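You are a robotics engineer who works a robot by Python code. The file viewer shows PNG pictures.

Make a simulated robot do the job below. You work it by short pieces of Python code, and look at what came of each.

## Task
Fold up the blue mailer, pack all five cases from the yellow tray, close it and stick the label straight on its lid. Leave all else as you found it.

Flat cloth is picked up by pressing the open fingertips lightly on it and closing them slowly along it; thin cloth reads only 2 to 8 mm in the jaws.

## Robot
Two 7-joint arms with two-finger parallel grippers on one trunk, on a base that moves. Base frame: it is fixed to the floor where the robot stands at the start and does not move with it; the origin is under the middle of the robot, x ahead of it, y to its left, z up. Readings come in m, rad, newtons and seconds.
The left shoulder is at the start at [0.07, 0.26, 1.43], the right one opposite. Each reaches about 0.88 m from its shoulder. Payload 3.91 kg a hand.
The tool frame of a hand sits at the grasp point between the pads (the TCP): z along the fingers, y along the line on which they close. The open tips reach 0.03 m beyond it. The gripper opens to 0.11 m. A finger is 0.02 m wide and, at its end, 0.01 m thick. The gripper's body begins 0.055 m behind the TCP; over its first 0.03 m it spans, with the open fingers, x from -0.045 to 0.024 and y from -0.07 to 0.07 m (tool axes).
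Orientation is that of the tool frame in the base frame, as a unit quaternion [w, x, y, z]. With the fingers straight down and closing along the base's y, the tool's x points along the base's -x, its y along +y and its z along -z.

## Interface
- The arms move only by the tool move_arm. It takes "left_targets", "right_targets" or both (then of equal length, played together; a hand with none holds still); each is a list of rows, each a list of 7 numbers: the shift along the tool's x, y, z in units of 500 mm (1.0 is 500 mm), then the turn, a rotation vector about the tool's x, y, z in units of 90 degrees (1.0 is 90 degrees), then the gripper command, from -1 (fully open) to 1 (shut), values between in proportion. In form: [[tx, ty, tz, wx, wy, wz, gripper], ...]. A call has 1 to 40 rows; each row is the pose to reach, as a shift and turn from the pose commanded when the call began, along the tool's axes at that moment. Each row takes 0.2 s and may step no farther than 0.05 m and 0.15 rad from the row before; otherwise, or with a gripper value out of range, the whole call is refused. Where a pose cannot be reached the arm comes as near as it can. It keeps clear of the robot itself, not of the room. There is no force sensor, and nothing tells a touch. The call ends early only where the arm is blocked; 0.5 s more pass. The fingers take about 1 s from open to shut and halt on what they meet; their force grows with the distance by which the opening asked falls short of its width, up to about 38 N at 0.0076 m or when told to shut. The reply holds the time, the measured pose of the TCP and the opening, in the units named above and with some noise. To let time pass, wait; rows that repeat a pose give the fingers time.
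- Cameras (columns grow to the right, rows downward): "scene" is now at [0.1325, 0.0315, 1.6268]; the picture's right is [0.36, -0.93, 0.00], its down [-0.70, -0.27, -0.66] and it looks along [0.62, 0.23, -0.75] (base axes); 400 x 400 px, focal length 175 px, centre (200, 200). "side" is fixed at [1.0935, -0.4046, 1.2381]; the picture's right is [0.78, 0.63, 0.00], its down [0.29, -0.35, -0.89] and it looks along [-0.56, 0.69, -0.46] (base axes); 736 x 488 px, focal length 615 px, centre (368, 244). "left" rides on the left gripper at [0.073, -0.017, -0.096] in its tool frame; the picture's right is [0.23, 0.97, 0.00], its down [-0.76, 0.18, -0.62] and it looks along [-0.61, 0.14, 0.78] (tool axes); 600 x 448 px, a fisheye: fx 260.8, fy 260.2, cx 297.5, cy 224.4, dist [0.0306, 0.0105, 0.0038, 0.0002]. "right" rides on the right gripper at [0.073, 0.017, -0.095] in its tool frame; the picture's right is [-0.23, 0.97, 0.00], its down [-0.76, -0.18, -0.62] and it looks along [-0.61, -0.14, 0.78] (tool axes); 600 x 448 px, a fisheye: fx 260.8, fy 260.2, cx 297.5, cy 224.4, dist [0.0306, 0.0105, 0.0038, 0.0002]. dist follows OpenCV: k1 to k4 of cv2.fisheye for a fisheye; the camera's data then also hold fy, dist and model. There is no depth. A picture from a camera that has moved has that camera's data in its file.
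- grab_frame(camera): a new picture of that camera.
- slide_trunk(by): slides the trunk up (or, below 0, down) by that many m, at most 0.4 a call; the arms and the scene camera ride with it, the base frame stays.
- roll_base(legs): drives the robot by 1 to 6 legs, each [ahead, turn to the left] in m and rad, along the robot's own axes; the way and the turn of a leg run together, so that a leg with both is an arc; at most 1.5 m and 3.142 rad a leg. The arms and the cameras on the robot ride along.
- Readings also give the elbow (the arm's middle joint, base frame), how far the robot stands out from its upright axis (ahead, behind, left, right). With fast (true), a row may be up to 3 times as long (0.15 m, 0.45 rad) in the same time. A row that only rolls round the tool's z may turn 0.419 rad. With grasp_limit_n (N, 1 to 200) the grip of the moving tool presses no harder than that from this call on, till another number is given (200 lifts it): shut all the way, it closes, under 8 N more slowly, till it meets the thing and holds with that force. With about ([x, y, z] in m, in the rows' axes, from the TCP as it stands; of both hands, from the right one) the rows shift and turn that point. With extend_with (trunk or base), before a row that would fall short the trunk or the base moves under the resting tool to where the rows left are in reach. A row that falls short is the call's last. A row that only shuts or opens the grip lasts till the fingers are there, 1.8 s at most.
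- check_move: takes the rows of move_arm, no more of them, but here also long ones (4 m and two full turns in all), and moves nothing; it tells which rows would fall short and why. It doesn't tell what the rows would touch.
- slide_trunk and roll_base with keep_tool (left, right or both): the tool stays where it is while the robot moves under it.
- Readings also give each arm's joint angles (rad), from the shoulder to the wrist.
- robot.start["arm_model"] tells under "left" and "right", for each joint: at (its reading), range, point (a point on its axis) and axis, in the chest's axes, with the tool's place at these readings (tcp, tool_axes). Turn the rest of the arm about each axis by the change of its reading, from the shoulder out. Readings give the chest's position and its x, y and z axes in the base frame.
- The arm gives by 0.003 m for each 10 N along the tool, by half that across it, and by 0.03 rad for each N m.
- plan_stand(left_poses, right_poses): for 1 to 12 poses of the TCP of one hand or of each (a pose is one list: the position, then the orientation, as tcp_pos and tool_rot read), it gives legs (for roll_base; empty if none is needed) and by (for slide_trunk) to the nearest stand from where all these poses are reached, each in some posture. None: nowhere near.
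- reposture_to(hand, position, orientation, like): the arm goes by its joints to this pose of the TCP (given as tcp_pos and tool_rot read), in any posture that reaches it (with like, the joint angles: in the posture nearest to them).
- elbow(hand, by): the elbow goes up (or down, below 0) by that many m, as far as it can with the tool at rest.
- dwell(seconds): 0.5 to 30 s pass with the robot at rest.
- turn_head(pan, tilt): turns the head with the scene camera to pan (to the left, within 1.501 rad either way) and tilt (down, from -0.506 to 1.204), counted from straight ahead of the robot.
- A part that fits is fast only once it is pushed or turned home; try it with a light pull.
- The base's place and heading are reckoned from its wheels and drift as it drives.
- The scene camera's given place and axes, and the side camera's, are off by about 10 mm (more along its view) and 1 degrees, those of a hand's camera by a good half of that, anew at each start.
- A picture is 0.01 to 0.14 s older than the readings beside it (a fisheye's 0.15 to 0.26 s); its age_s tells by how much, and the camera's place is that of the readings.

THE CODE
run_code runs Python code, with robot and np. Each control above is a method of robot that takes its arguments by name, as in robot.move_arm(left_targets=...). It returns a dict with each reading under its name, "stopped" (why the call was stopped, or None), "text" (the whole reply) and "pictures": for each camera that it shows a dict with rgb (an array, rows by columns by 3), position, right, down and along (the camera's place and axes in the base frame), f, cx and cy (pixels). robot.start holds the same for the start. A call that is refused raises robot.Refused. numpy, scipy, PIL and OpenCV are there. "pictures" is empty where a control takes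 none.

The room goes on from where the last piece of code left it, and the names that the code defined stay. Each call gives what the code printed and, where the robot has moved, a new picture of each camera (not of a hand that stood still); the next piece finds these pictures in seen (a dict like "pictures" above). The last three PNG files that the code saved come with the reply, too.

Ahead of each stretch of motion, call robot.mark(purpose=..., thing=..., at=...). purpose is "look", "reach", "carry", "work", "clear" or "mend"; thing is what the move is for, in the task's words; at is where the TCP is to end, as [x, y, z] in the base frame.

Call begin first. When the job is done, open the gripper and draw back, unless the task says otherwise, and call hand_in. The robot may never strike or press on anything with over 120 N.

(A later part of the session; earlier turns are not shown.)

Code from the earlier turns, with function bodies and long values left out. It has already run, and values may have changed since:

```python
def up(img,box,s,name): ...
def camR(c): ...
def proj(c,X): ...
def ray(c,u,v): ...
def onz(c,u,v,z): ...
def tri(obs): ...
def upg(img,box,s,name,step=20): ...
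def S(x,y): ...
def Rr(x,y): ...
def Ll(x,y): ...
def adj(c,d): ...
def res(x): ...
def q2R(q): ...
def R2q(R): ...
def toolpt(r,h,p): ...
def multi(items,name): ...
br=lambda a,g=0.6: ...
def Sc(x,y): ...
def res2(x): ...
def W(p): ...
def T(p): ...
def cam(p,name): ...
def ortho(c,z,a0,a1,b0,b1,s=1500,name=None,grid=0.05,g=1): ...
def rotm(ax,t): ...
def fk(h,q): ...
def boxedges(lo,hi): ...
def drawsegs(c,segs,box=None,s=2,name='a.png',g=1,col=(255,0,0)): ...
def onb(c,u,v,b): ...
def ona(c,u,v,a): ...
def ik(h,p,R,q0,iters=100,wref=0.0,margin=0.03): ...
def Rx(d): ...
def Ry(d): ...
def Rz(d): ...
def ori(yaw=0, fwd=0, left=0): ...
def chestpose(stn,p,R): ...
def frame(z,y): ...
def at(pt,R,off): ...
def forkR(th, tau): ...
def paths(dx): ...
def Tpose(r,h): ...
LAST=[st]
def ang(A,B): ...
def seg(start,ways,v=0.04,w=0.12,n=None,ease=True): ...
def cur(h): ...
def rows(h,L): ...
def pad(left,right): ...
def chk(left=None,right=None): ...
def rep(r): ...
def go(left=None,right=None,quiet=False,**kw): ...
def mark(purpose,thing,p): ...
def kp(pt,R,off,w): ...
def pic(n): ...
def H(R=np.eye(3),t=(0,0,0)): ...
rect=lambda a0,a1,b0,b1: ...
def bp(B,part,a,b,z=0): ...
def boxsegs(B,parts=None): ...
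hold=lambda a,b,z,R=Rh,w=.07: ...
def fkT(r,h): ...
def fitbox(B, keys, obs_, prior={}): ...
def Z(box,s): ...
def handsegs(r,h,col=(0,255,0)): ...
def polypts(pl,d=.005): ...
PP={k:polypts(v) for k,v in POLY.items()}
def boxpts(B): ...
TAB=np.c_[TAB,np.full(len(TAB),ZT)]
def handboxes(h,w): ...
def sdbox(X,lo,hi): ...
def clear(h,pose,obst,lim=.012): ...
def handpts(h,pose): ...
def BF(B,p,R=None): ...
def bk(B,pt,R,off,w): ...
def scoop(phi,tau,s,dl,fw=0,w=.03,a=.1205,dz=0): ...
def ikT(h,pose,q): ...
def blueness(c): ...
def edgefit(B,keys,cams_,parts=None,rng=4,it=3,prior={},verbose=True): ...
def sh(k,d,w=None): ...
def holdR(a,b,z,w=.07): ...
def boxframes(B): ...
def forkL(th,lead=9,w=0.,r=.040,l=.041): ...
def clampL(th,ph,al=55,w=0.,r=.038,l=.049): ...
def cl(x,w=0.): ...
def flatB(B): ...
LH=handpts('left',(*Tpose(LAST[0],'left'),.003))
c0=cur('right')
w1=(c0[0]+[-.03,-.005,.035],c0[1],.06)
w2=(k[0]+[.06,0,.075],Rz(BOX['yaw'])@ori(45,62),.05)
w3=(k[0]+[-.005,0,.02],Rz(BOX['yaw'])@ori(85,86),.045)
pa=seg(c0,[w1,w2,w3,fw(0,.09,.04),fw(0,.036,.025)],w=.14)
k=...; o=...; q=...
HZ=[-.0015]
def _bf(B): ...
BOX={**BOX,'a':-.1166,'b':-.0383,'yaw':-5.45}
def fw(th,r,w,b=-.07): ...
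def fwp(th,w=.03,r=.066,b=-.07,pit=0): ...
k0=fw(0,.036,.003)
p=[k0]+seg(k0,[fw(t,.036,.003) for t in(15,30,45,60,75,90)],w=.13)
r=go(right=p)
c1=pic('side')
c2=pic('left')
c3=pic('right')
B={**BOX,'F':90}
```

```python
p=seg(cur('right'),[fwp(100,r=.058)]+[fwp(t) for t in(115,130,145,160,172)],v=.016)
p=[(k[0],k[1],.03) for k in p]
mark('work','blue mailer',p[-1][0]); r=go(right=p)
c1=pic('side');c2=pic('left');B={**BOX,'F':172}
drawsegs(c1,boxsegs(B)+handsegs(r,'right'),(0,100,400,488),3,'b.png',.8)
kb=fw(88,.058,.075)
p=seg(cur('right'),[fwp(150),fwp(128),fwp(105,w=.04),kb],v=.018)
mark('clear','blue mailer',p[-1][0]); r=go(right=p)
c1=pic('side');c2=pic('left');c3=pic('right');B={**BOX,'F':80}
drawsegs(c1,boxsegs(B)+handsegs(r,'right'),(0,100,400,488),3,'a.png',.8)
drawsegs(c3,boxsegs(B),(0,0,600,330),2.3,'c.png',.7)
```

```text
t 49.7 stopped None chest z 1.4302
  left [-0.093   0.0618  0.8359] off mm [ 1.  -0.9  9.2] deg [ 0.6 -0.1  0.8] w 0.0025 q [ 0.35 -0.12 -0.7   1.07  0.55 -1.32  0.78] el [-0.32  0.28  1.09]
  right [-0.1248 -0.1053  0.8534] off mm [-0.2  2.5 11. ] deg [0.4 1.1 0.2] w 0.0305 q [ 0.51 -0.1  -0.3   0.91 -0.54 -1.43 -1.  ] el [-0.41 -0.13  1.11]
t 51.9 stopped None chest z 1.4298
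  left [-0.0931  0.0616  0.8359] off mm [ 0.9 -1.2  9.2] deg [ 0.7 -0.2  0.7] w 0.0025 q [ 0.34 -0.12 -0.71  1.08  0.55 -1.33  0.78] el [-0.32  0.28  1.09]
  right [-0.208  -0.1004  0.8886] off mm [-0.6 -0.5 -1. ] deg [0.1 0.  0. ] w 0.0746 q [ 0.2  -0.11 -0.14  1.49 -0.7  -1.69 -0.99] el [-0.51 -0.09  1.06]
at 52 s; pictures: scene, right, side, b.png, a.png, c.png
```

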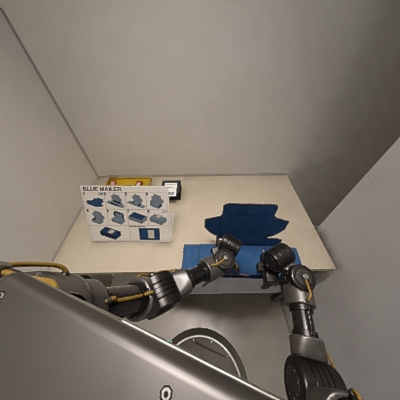

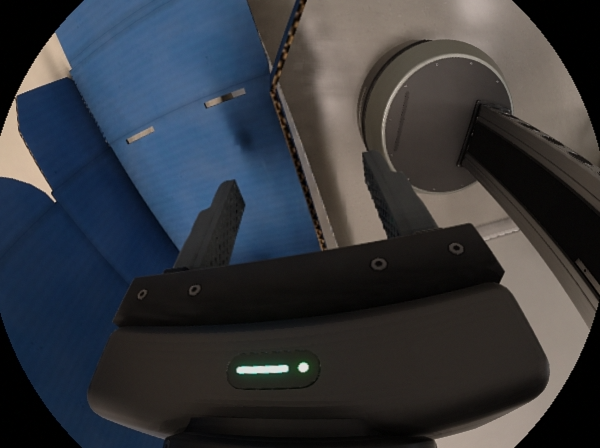

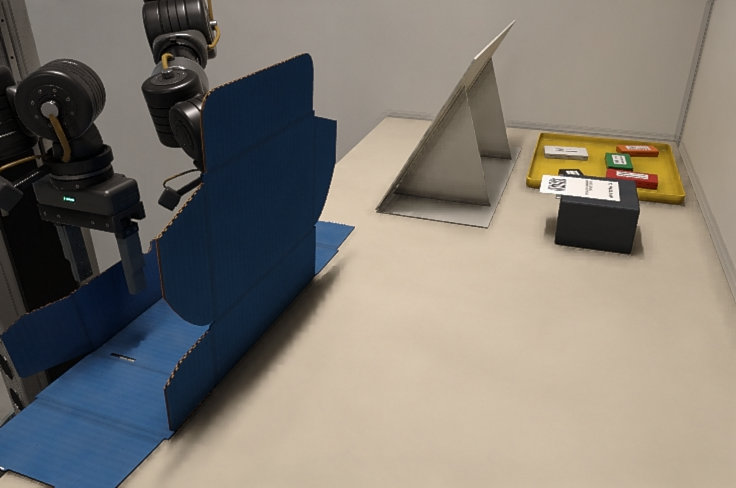

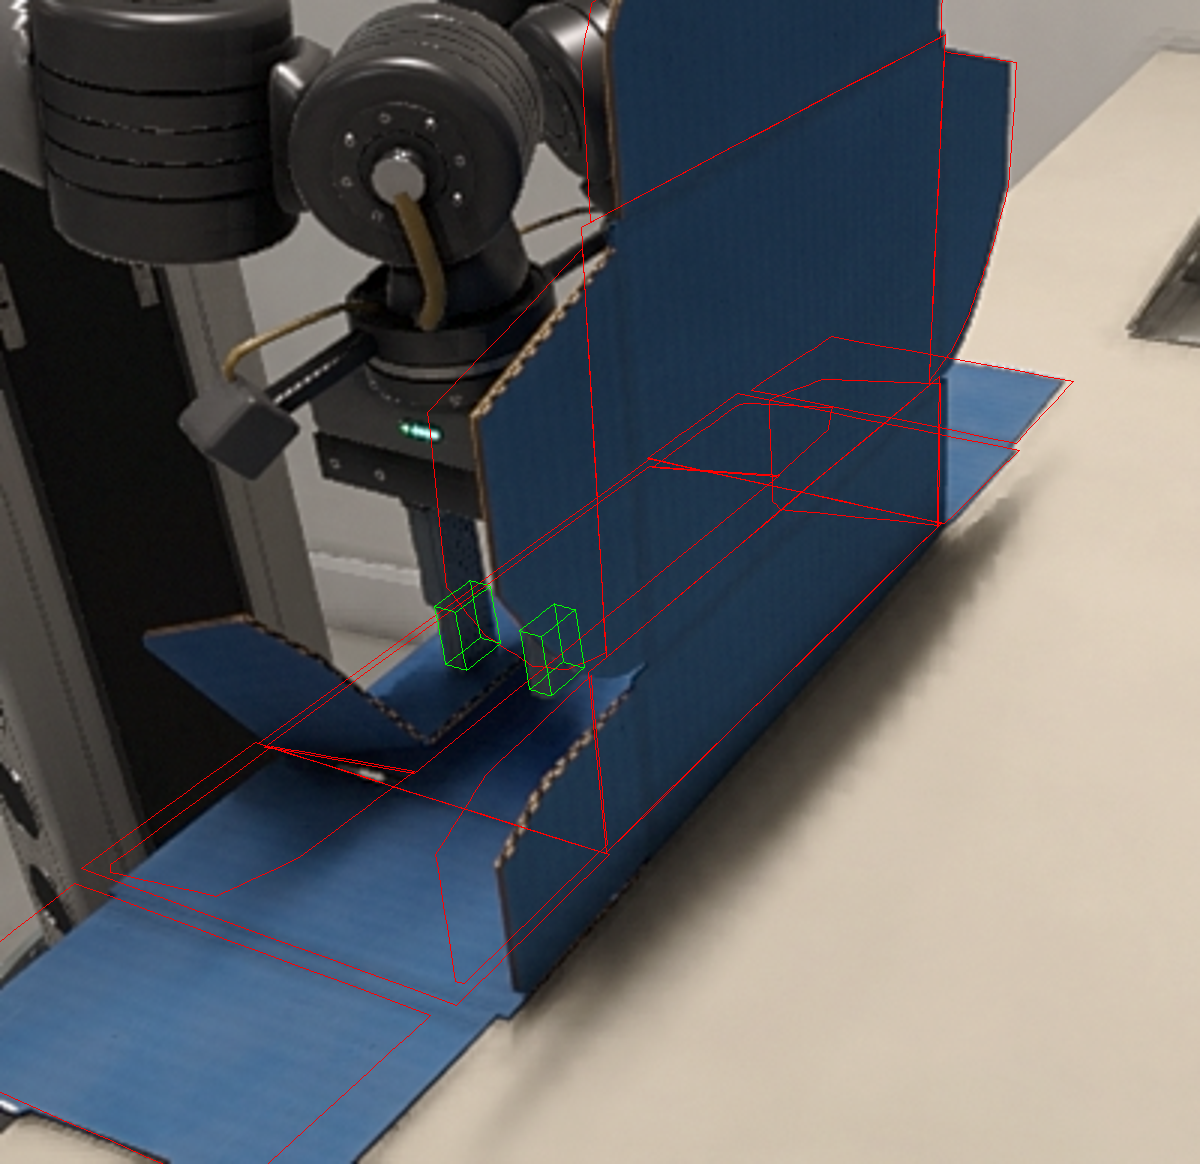

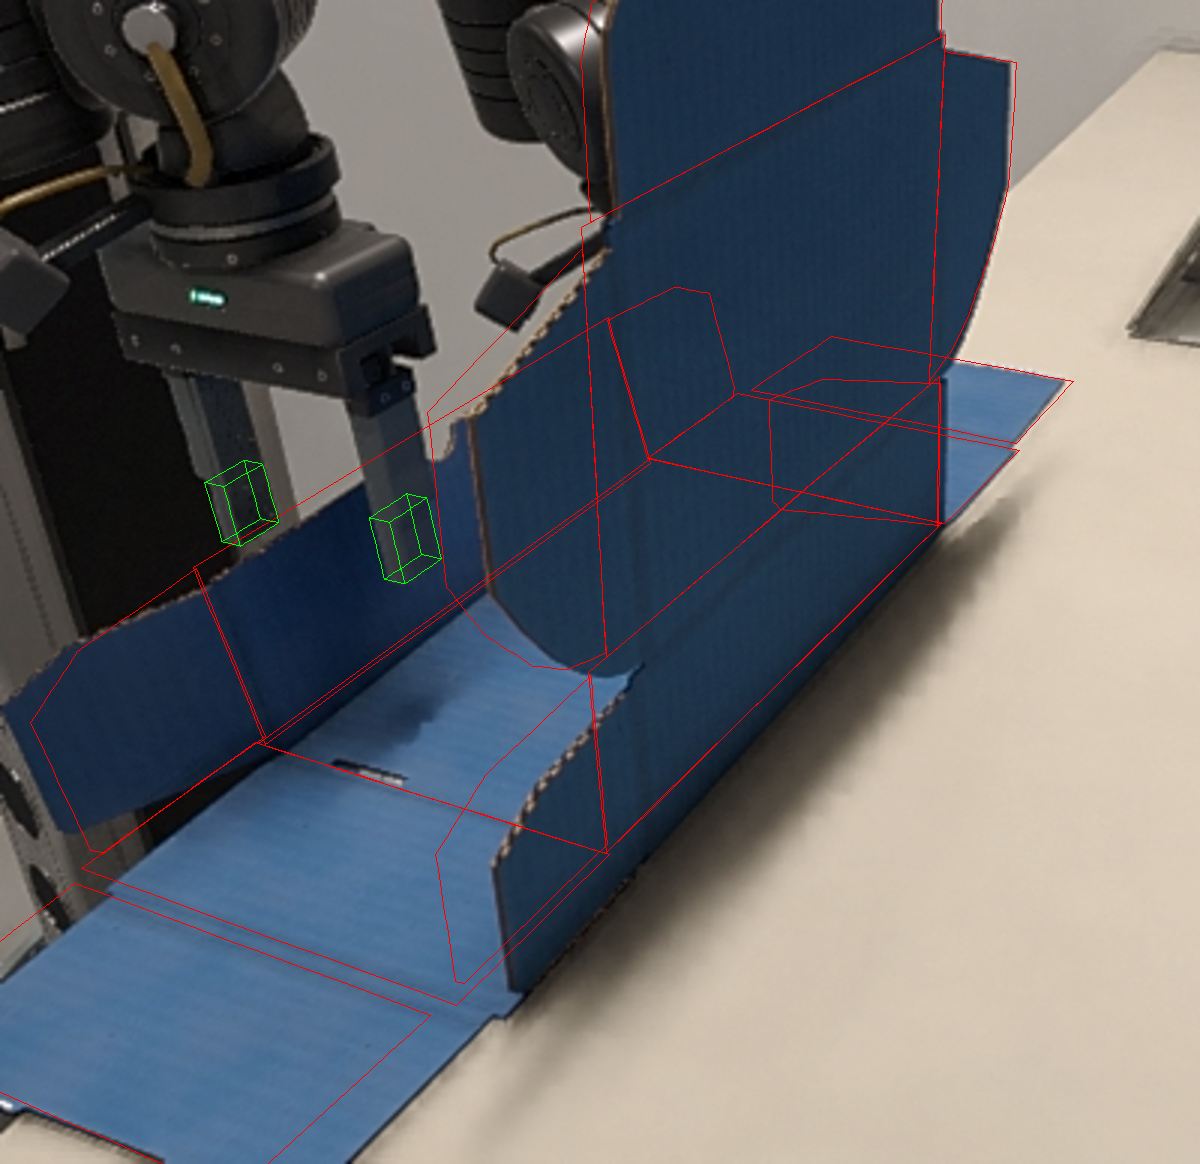

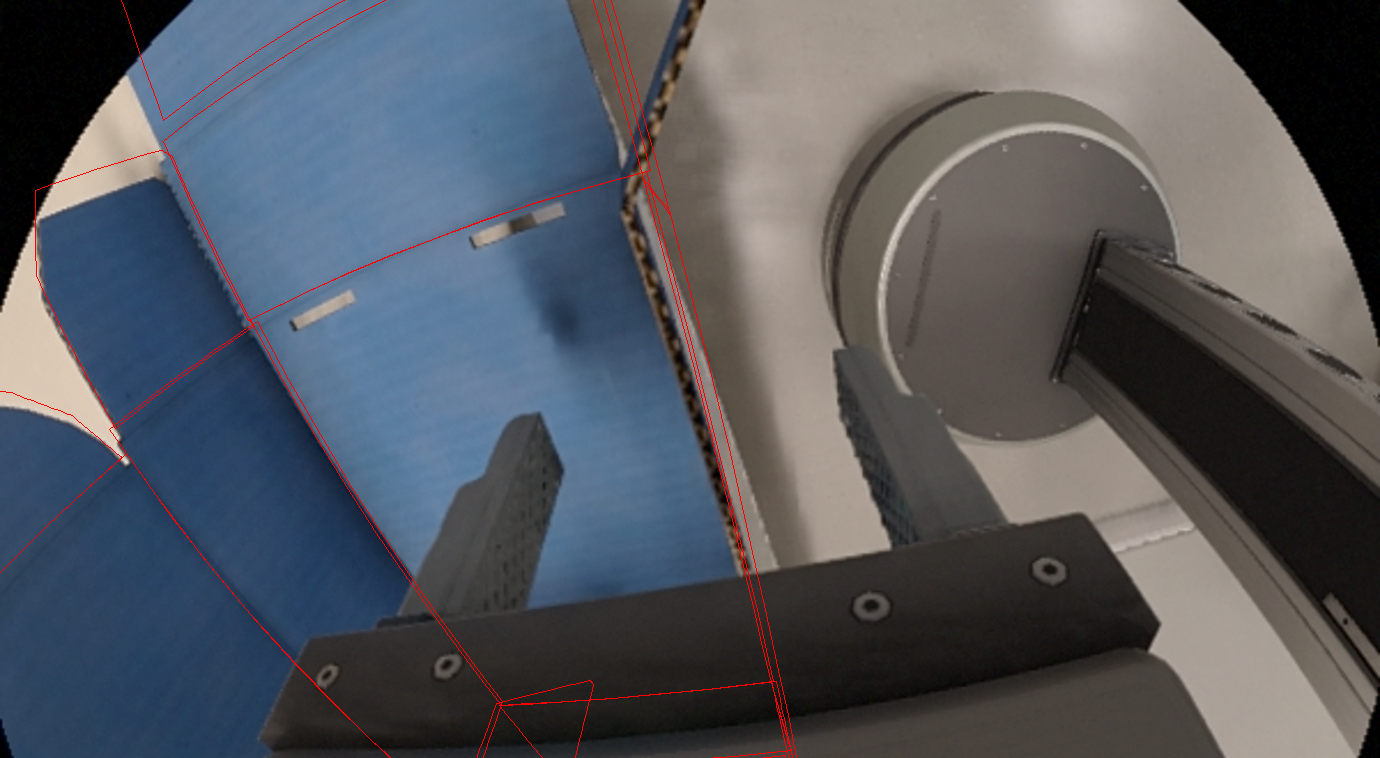

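```python
HZ[0]=-.0025
z=Z((0,100),3);zr=Z((0,0),2.3)
ob=[(c1,'floor',-.06,-.119,*z(332,763)),(c1,'floor',-.027,-.119,*z(406,780)),(c1,'sR',.083,-.0785,*z(511,1017)),(c1,'iL',.075,.076,*z(1063,379)),(c1,'wR',.128,-.069,*z(469,415)),(c1,'wL',.128,.069,*z(1010,63)),(c1,'eBR',.06,-.0775,*z(493,866)),(c1,'eFR',-.06,-.0775,*z(1,708)),(c1,'eFR',-.005,-.076,*z(62,830)),(c1,'F',-.0775,.011,*z(457,422)),
(c3,'floor',-.06,-.119,*zr(564,209)),(c3,'floor',-.027,-.119,*zr(472,243)),(c3,'floor',.026,-.119,*zr(354,295)),(c3,'floor',.0595,-.119,*zr(293,325)),(c3,'F',-.0775,-.1225,*zr(621,207))]
B=fitbox({**BOX,'F':78,'eFR':-20,'yaw':-3},['a','b','yaw','B','F','eFR','eBR'],ob)
drawsegs(c1,boxsegs(B)+handsegs(r,'right'),(0,100,400,488),3,'a.png',.8)
drawsegs(c2,boxsegs(B),(0,0,600,330),2.3,'b.png',.7)
c4=pic('scene'); drawsegs(c4,boxsegs(B),(170,190,330,310),8,'c.png',.8)
```

```text
{'a': -0.1136, 'b': -0.0378, 'yaw': -3.0904, 'B': 85.9185, 'F': 80.1161, 'eFR': -35.2783, 'eBR': -5.5529} res [-1.9 -2.8 -3.3 -2.1 -5.7 -3.5 -0.7 -1.1  0.1 -0.3  0.2 -0.9  0.2 -0.7 -3.  -0.2 -1.2  1.2 -3.1 -0.  -2.2  1.3 -1.8  1.3 -3.2  1.9 -3.2  2.2 -0.6
  2.2]
at 52 s; pictures: a.png, b.png, c.png
```

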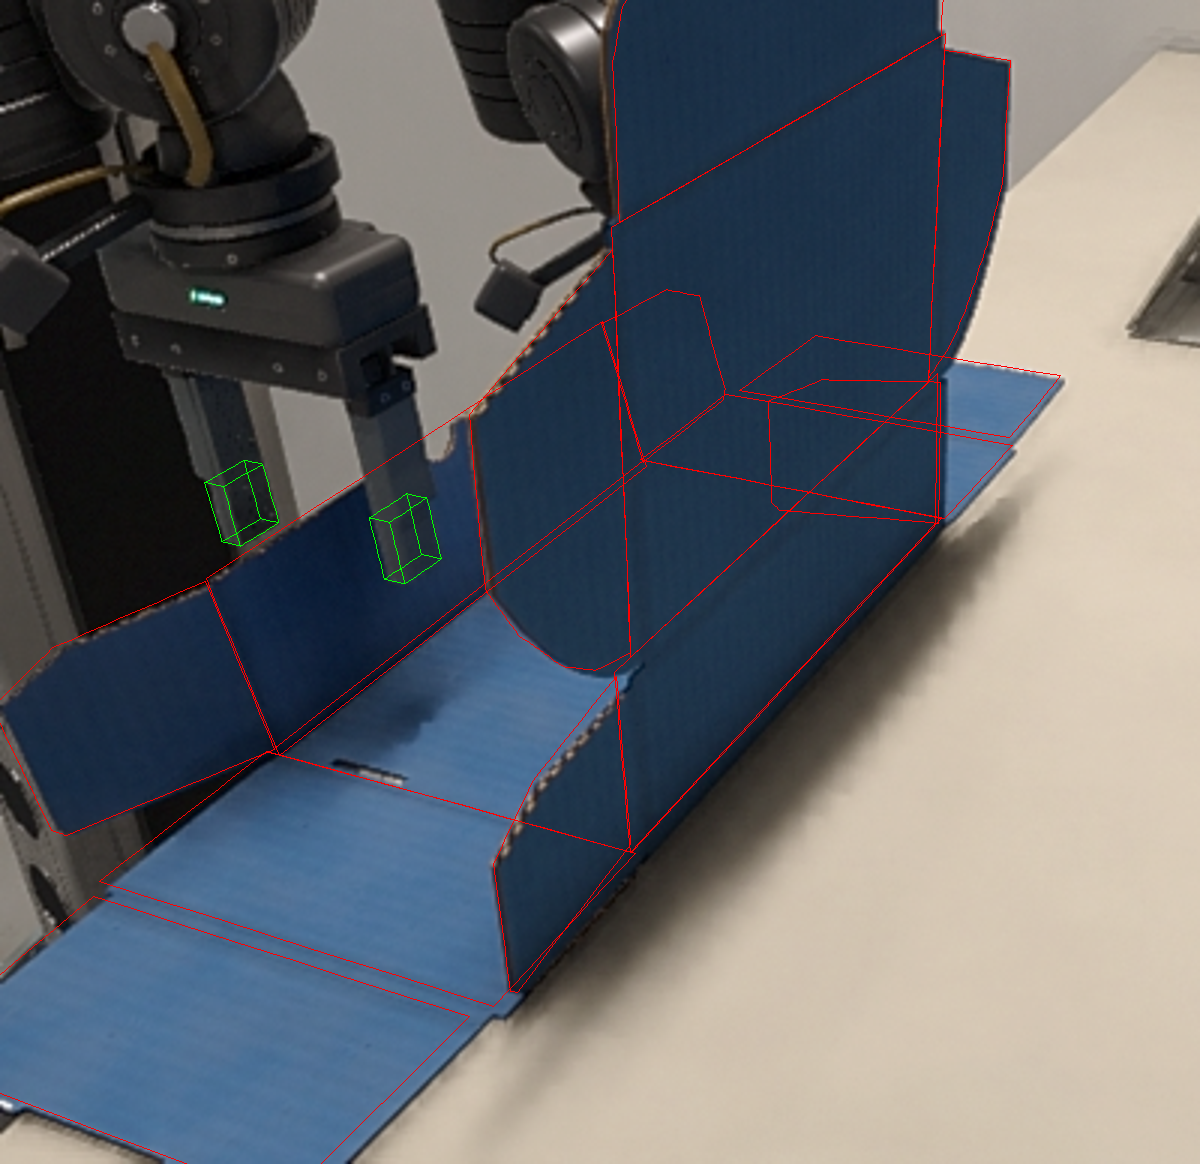

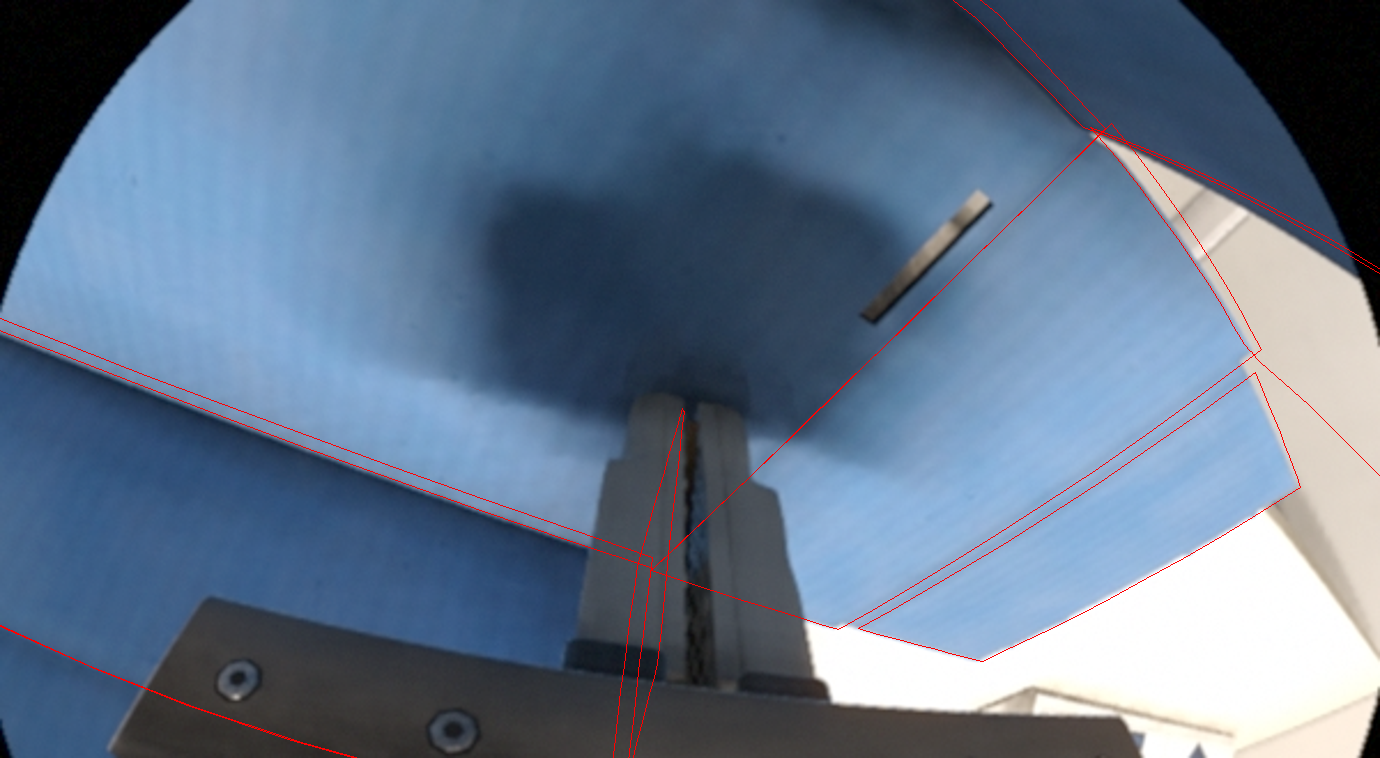

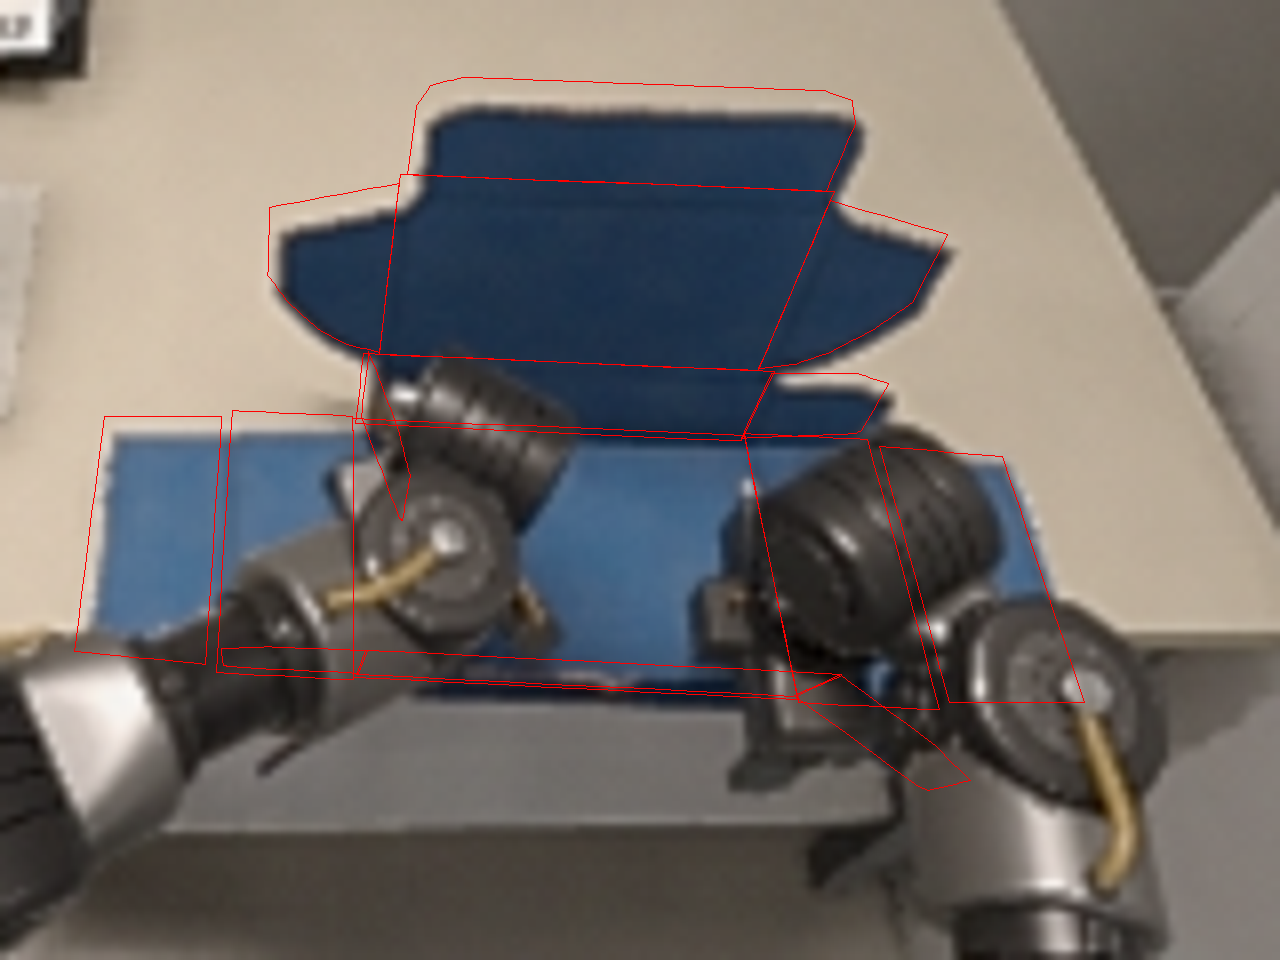

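```python
HZ[0]=-.002
B=edgefit({**B,'eBR':0,'lid':-1},['a','b','yaw','B','lid'],[c1],parts=['lid','tuck','wL','wR','B','sR','iR','iL','sL','eBR'],rng=5)
B=fitbox(B,['F','eFR'],[o for o in ob if o[0] is c1 and o[1] in('F','eFR')])
BOX={**B,'eFL':-20}
def nf(a,b,z,w,pit=0,tl=0): return bk(BOX,[a,b,z],ori(90,pit,tl),[0,w/2,.03],w)     # near pad tip
def ff(a,b,z,w,pit=15,tl=0): return bk(BOX,[a,b,z],ori(90,pit,tl),[0,-w/2,.03],w)  # far pad tip
def pushed(h,k,key,Bq,lo=-40,hi=175,step=2):
    # angle to which the hand at k drives the part: first free angle above the last one that is hit
    hit=None
    for ph in np.arange(lo,hi,step):
        X=(PP[key]@boxframes({**Bq,key:ph})[key].T)[:,:3]
        d=min(sdbox((X-k[0])@k[1],*b).min() for b in handboxes(h,k[2]).values())
        if d<.0012: hit=ph
    return hit
LH=handpts('left',(*Tpose(LAST[0],'left'),.003))
WF=[nf(-.138,-.135,.042,.065),nf(-.140,-.178,.03,.055),nf(-.09,-.186,.025,.025),nf(-.046,-.172,.025,.005),nf(-.022,-.136,.025,0),nf(-.024,-.098,.025,0),nf(-.043,-.072,.025,0)]
WB=[nf(-.022,-.11,.025,0,4),nf(-.005,-.165,.02,.02,9),ff(.055,-.218,.012,.085),ff(.104,-.220,.012,.10),ff(.104,-.192,.012,.10),ff(.075,-.185,.012,.06),ff(.046,-.168,.014,.015),ff(.027,-.135,.016,0),ff(.030,-.098,.016,0),ff(.050,-.072,.016,0)]
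q=np.array(LAST[0]['right_joint angles'])
for k in WF:
    q,e=ikT('right',k,q);o=boxpts(BOX);o.pop('eFR');print('%.3f'%e,pushed('right',k,'eFR',BOX),clear('right',k,{**o,'L':LH},.015))
for k in WB:
    q,e=ikT('right',k,q);o=boxpts({**BOX,'eFR':75});o.pop('eBR');print('%.3f'%e,np.round(q,2),pushed('right',k,'eBR',BOX),clear('right',k,{**o,'L':LH},.011))
```

```text
{'a': -0.1094, 'b': -0.0409, 'yaw': -2.7422, 'B': 86.5655, 'lid': -0.6894} n 160 med 0.32
{'F': 83.649, 'eFR': -37.025} res [-1.1 -0.4 -1.3  0.9  0.4  1.5]
0.000 88 ['F:f- 13']
0.000 26 []
0.000 36 []
0.000 58 []
0.000 88 []
0.000 126 []
0.000 156 []
0.000 [ 0.42 -0.03 -0.23  1.11 -0.56 -1.43 -1.1 ] None []
0.000 [ 0.48  0.04 -0.21  1.   -0.55 -1.27 -1.17] 66 []
0.000 [ 0.5   0.12 -0.21  0.89 -0.51 -1.04 -1.26] None ['sR:f+ 4', 'iR:f+ -4']
0.000 [ 0.67  0.07 -0.24  0.56 -0.39 -0.91 -1.36] None ['sR:f+ 6', 'sR:F+ 10', 'iR:f+ -3', 'iR:F+ 9']
0.000 [ 0.63  0.04 -0.27  0.64 -0.38 -0.95 -1.33] -4 ['wR:body 3', 'wR:body2 7', 'sR:f+ -3', 'sR:F+ 9', 'iR:f+ 8']
0.000 [ 0.57  0.05 -0.26  0.77 -0.4  -1.02 -1.29] 26 ['wR:body 8', 'sR:f+ -4']
0.000 [ 0.52  0.04 -0.27  0.89 -0.42 -1.09 -1.26] 62 ['eFR:body 9', 'sR:f+ 9']
0.000 [ 0.46  0.02 -0.3   1.01 -0.4  -1.15 -1.22] 88 ['eFR:body 7', 'eFR:F+ 9']
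0.000 [ 0.45 -0.02 -0.37  1.02 -0.35 -1.16 -1.19] 128 []
0.000 [ 0.51 -0.07 -0.43  0.91 -0.29 -1.13 -1.19] 156 ['lid:body 4']
at 52 s; pictures: none, as the robot has not moved
```

```python
B=edgefit(BOX,['a','b','yaw','B','lid'],[c1,c2],parts=['lid','tuck','wL','wR','B','sR','iR','iL','sL','eBR'],rng=5)
BOX={**B,'F':81,'eFR':-35}
WF=[nf(-.138,-.135,.042,.065),nf(-.140,-.178,.03,.055),nf(-.09,-.186,.025,.025),nf(-.046,-.172,.025,.005),nf(-.022,-.136,.025,0),nf(-.024,-.098,.025,0),nf(-.045,-.072,.025,0)]
WB=[nf(-.022,-.11,.025,0,4),nf(-.005,-.165,.024,.02,9,4),ff(.055,-.218,.031,.075,15,10),ff(.104,-.220,.033,.085,15,12),ff(.104,-.189,.033,.085,15,12),ff(.075,-.183,.03,.05,16,10),ff(.046,-.167,.025,.01,18,6),ff(.028,-.135,.02,0,19,2),ff(.031,-.098,.02,0,21),ff(.052,-.072,.02,0,23)]
q=np.array(LAST[0]['right_joint angles'])
for k in WB:
    q,e=ikT('right',k,q);o=boxpts({**BOX,'eFR':75});o.pop('eBR');print('%.3f'%e,np.round(q,2),pushed('right',k,'eBR',BOX),clear('right',k,{**o,'L':LH},.011))
p=seg(cur('right'),WF,v=.022)
p=[(k[0],k[1],p[min(i+1,len(p)-1)][2]) for i,k in enumerate(p)]
print(len(p)); mark('work','blue mailer',p[-1][0]); r=go(right=p)
c1=pic('side');c2=pic('left');c3=pic('right');B={**BOX,'eFR':156}
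drawsegs(c1,boxsegs(B)+handsegs(r,'right'),(0,100,400,488),3,'a.png',.8)
drawsegs(c3,boxsegs(B),(0,0,600,330),2.3,'c.png',.7)
```

```text
{'a': -0.1098, 'b': -0.0404, 'yaw': -2.6046, 'B': 86.0346, 'lid': -0.0096} n 224 med 0.38
0.000 [ 0.42 -0.02 -0.24  1.1  -0.6  -1.42 -1.07] None []
0.000 [ 0.49  0.03 -0.11  0.98 -0.65 -1.27 -1.16] 64 []
0.000 [ 0.55  0.1   0.04  0.81 -0.72 -1.08 -1.27] None ['iR:f+ 9']
0.000 [ 0.76  0.06  0.06  0.4  -0.51 -0.94 -1.51] None ['iR:f+ 8']
0.000 [ 0.69  0.02  0.04  0.55 -0.53 -1.   -1.43] -10 ['wR:body 6', 'wR:body2 4', 'sR:f+ 8']
0.000 [ 0.59  0.02  0.02  0.74 -0.55 -1.06 -1.37] 52 ['wR:body 6']
0.000 [ 0.49  0.01 -0.08  0.94 -0.5  -1.09 -1.33] 62 []
0.000 [ 0.4   0.01 -0.23  1.08 -0.38 -1.12 -1.29] 88 ['eFR:body 5', 'eFR:F+ 9']
0.000 [ 0.38 -0.   -0.38  1.13 -0.26 -1.1  -1.26] 126 ['eFR:body 10']
0.000 [ 0.42 -0.04 -0.45  1.05 -0.18 -1.04 -1.26] 158 []
16
t 55.6 stopped None chest z 1.43
  left [-0.093   0.0633  0.8349] off mm [1.  0.6 8.2] deg [ 1.  -0.1 -0.1] w 0.0022 q [ 0.34 -0.11 -0.72  1.09  0.55 -1.34  0.78] el [-0.32  0.28  1.09]
  right [-0.1569 -0.1107  0.859 ] off mm [ 1.1 -0.4  0.8] deg [-0.1 -0.3 -0.1] w 0.0 q [ 0.38 -0.07 -0.25  1.15 -0.6  -1.52 -1.04] el [-0.45 -0.12  1.09]
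at 56 s; pictures: scene, right, side, a.png, c.png
```

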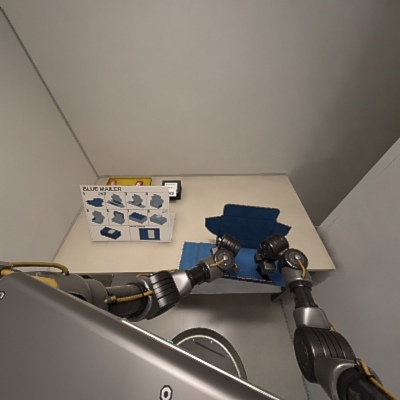

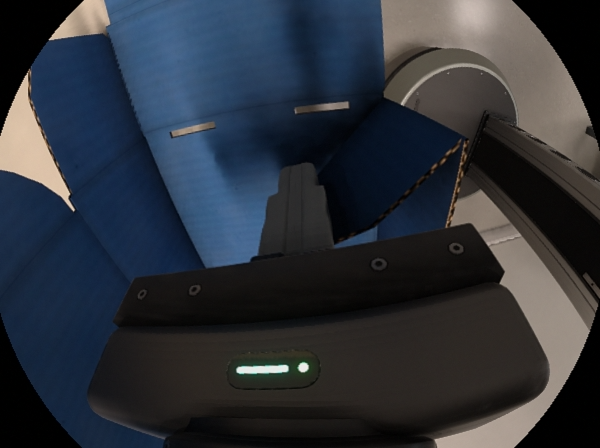

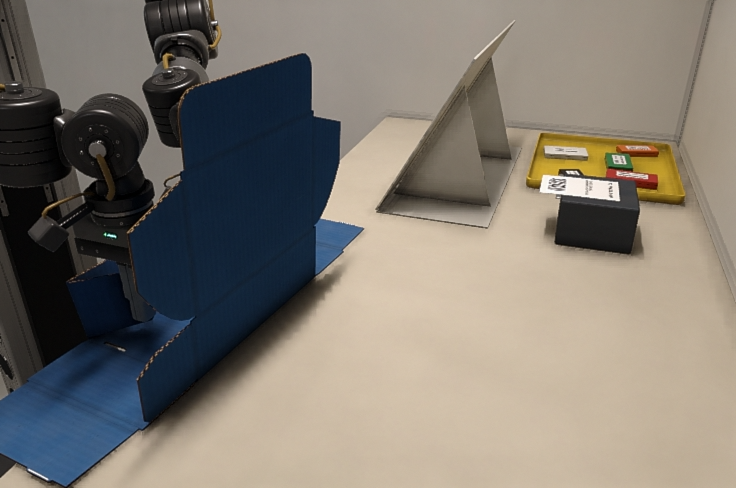

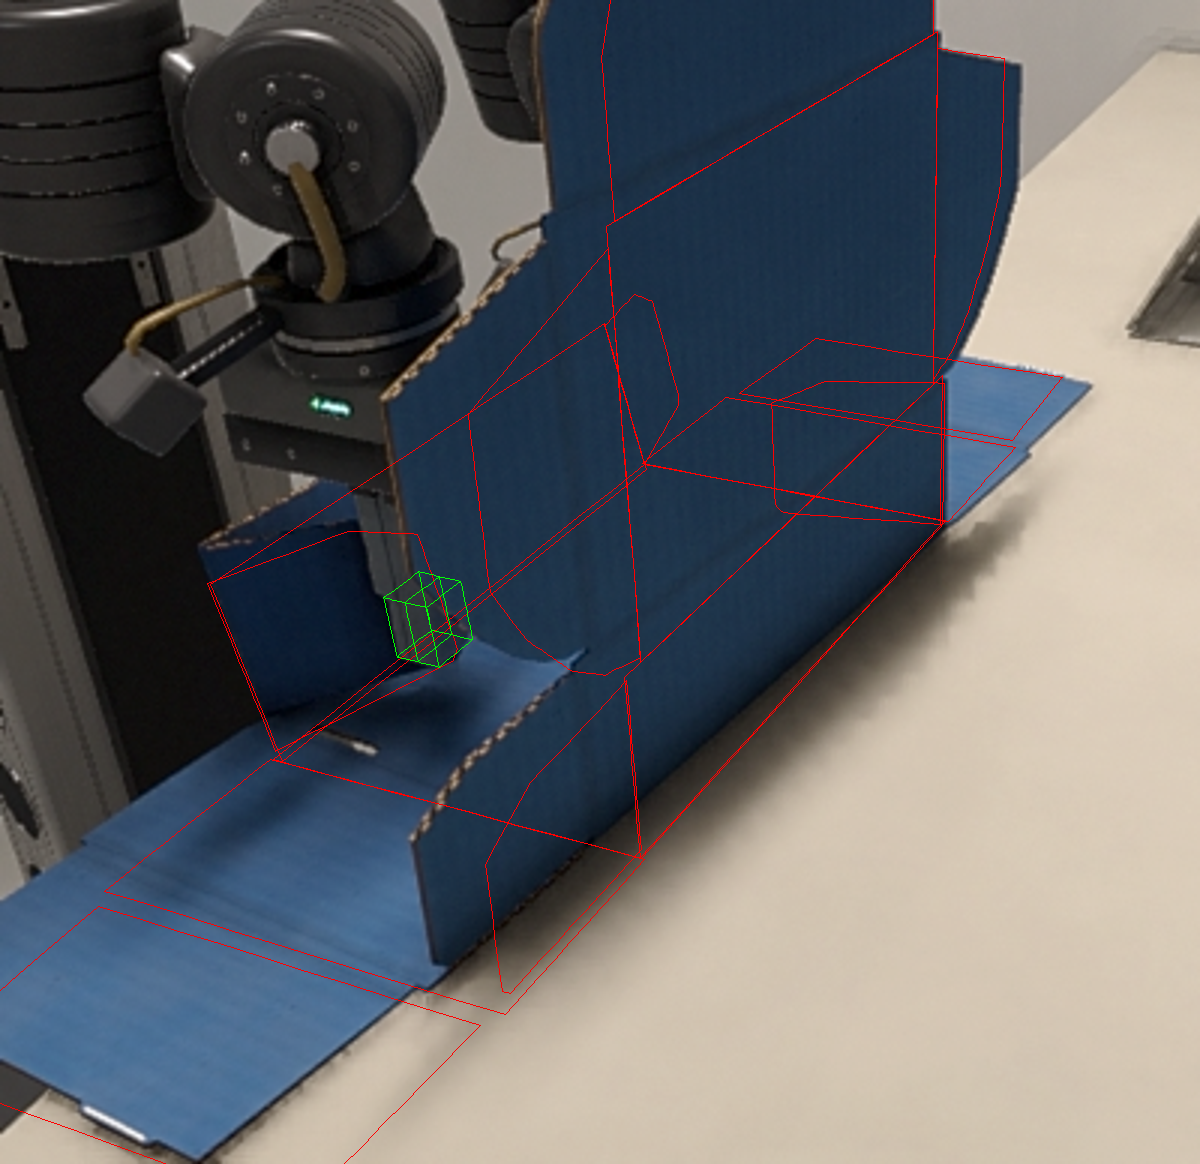

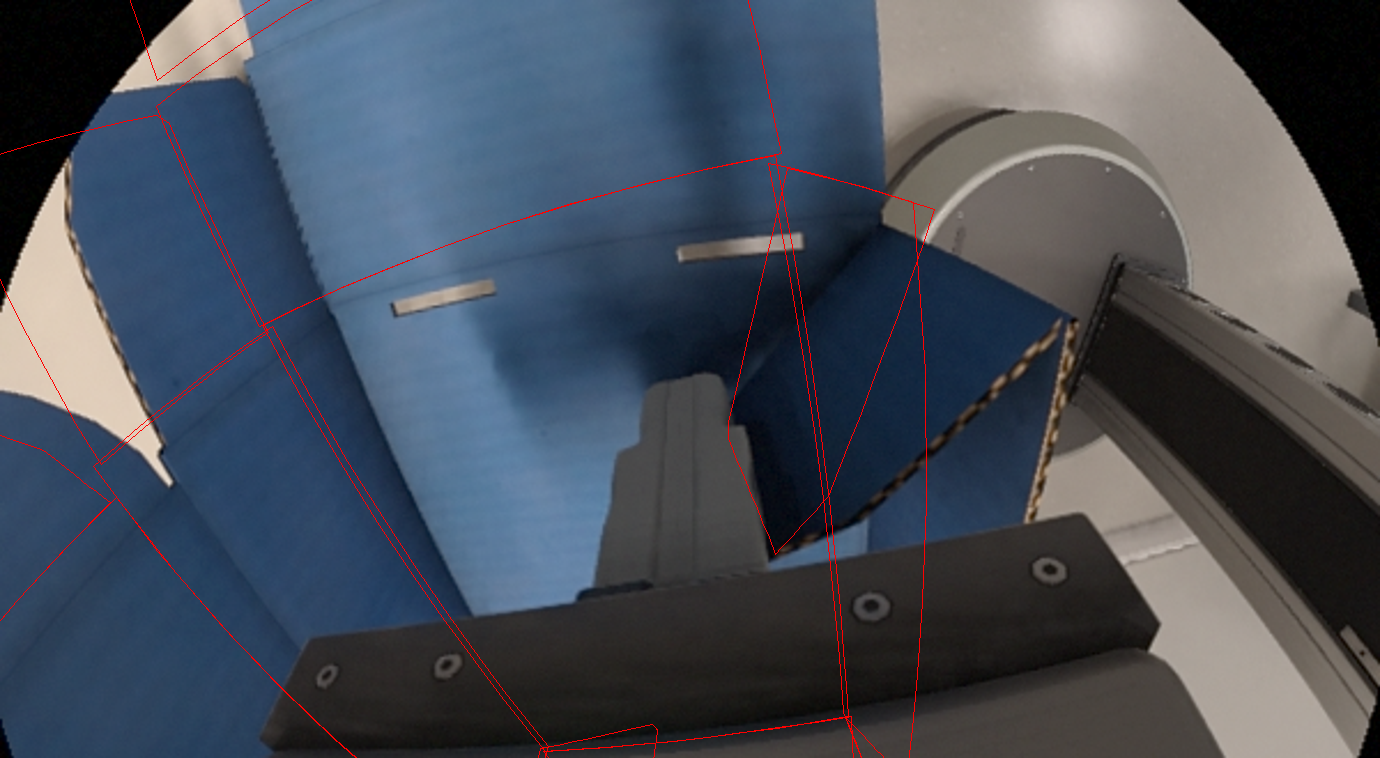

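```python
z=Z((0,100),3);zr=Z((0,0),2.3)
os_=[(c1,'floor',-.027,-.119,*z(377,751)),(c1,'sR',.083,-.0785,*z(428,985)),(c1,'sR',-.083,-.0785,*z(81,841)),(c1,'iR',.075,-.076,*z(200,1157)),(c1,'iL',.075,.076,*z(1091,385)),(c1,'sL',.083,.0785,*z(1030,454)),(c1,'wR',.128,-.069,*z(382,400)),(c1,'wL',.128,.069,*z(1019,65)),(c1,'eBR',.06,-.0775,*z(409,837)),(c1,'F',-.0775,-.1225,*z(201,546))]
or_=[(c3,'floor',-.06,-.119,*zr(803,241)),(c3,'floor',-.027,-.119,*zr(678,255)),(c3,'floor',.026,-.119,*zr(494,288)),(c3,'floor',.0595,-.119,*zr(393,310)),(c3,'F',-.0775,-.1225,*zr(1066,322)),(c3,'eFR',-.06,-.0775,*zr(778,548)),(c3,'sR',.083,-.0785,*zr(247,60))]
B=fitbox({**BOX,'yaw':-8,'eFR':130,'roll':-.1},['a','b','yaw','roll','B','F'],os_)
B2=fitbox(B,['a','b','yaw','roll','B','F','eFR'],os_+or_)
B3=edgefit(B2,['a','b','yaw','roll','B'],[c1,c2],parts=['lid','tuck','wL','wR','B','sR','iR','iL','sL','eBR'],rng=5)
drawsegs(c1,boxsegs(B3)+handsegs(r,'right'),(0,100,400,488),3,'a.png',.8)
drawsegs(c3,boxsegs(B3),(0,0,600,330),2.3,'c.png',.7)
drawsegs(c2,boxsegs(B3),(0,0,600,330),2.3,'b.png',.7)
```

```text
{'a': -0.12, 'b': -0.0309, 'yaw': -8.1598, 'roll': -0.2444, 'B': 86.136, 'F': 79.2908} res [-0.2 -0.4  0.4  0.1 -0.2 -0.8 -0.8  1.9  0.2 -0.1  0.5 -0.5  1.  -1.7 -0.3 -0.7 -0.5 -0.3 -0.   0.3]
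{'a': -0.1232, 'b': -0.0292, 'yaw': -8.1788, 'roll': -0.0838, 'B': 85.2767, 'F': 80.6069, 'eFR': 135.9494} res [-1.6 -1.9 -1.3 -1.7 -1.3 -2.3 -2.3 -0.2 -1.3 -1.4 -1.1 -1.8  1.5 -1.6 -0.2 -1.3 -1.7 -1.6 -0.3 -0.7  1.1 -0.8  1.5 -1.1 -0.4 -1.1 -0.8 -0.   0.8
 -2.5 -3.9  8.9 -4.3  0.1]
{'a': -0.1207, 'b': -0.0302, 'yaw': -8.2107, 'roll': 0.0677, 'B': 86.057} n 223 med 0.43
at 56 s; pictures: a.png, c.png, b.png
```

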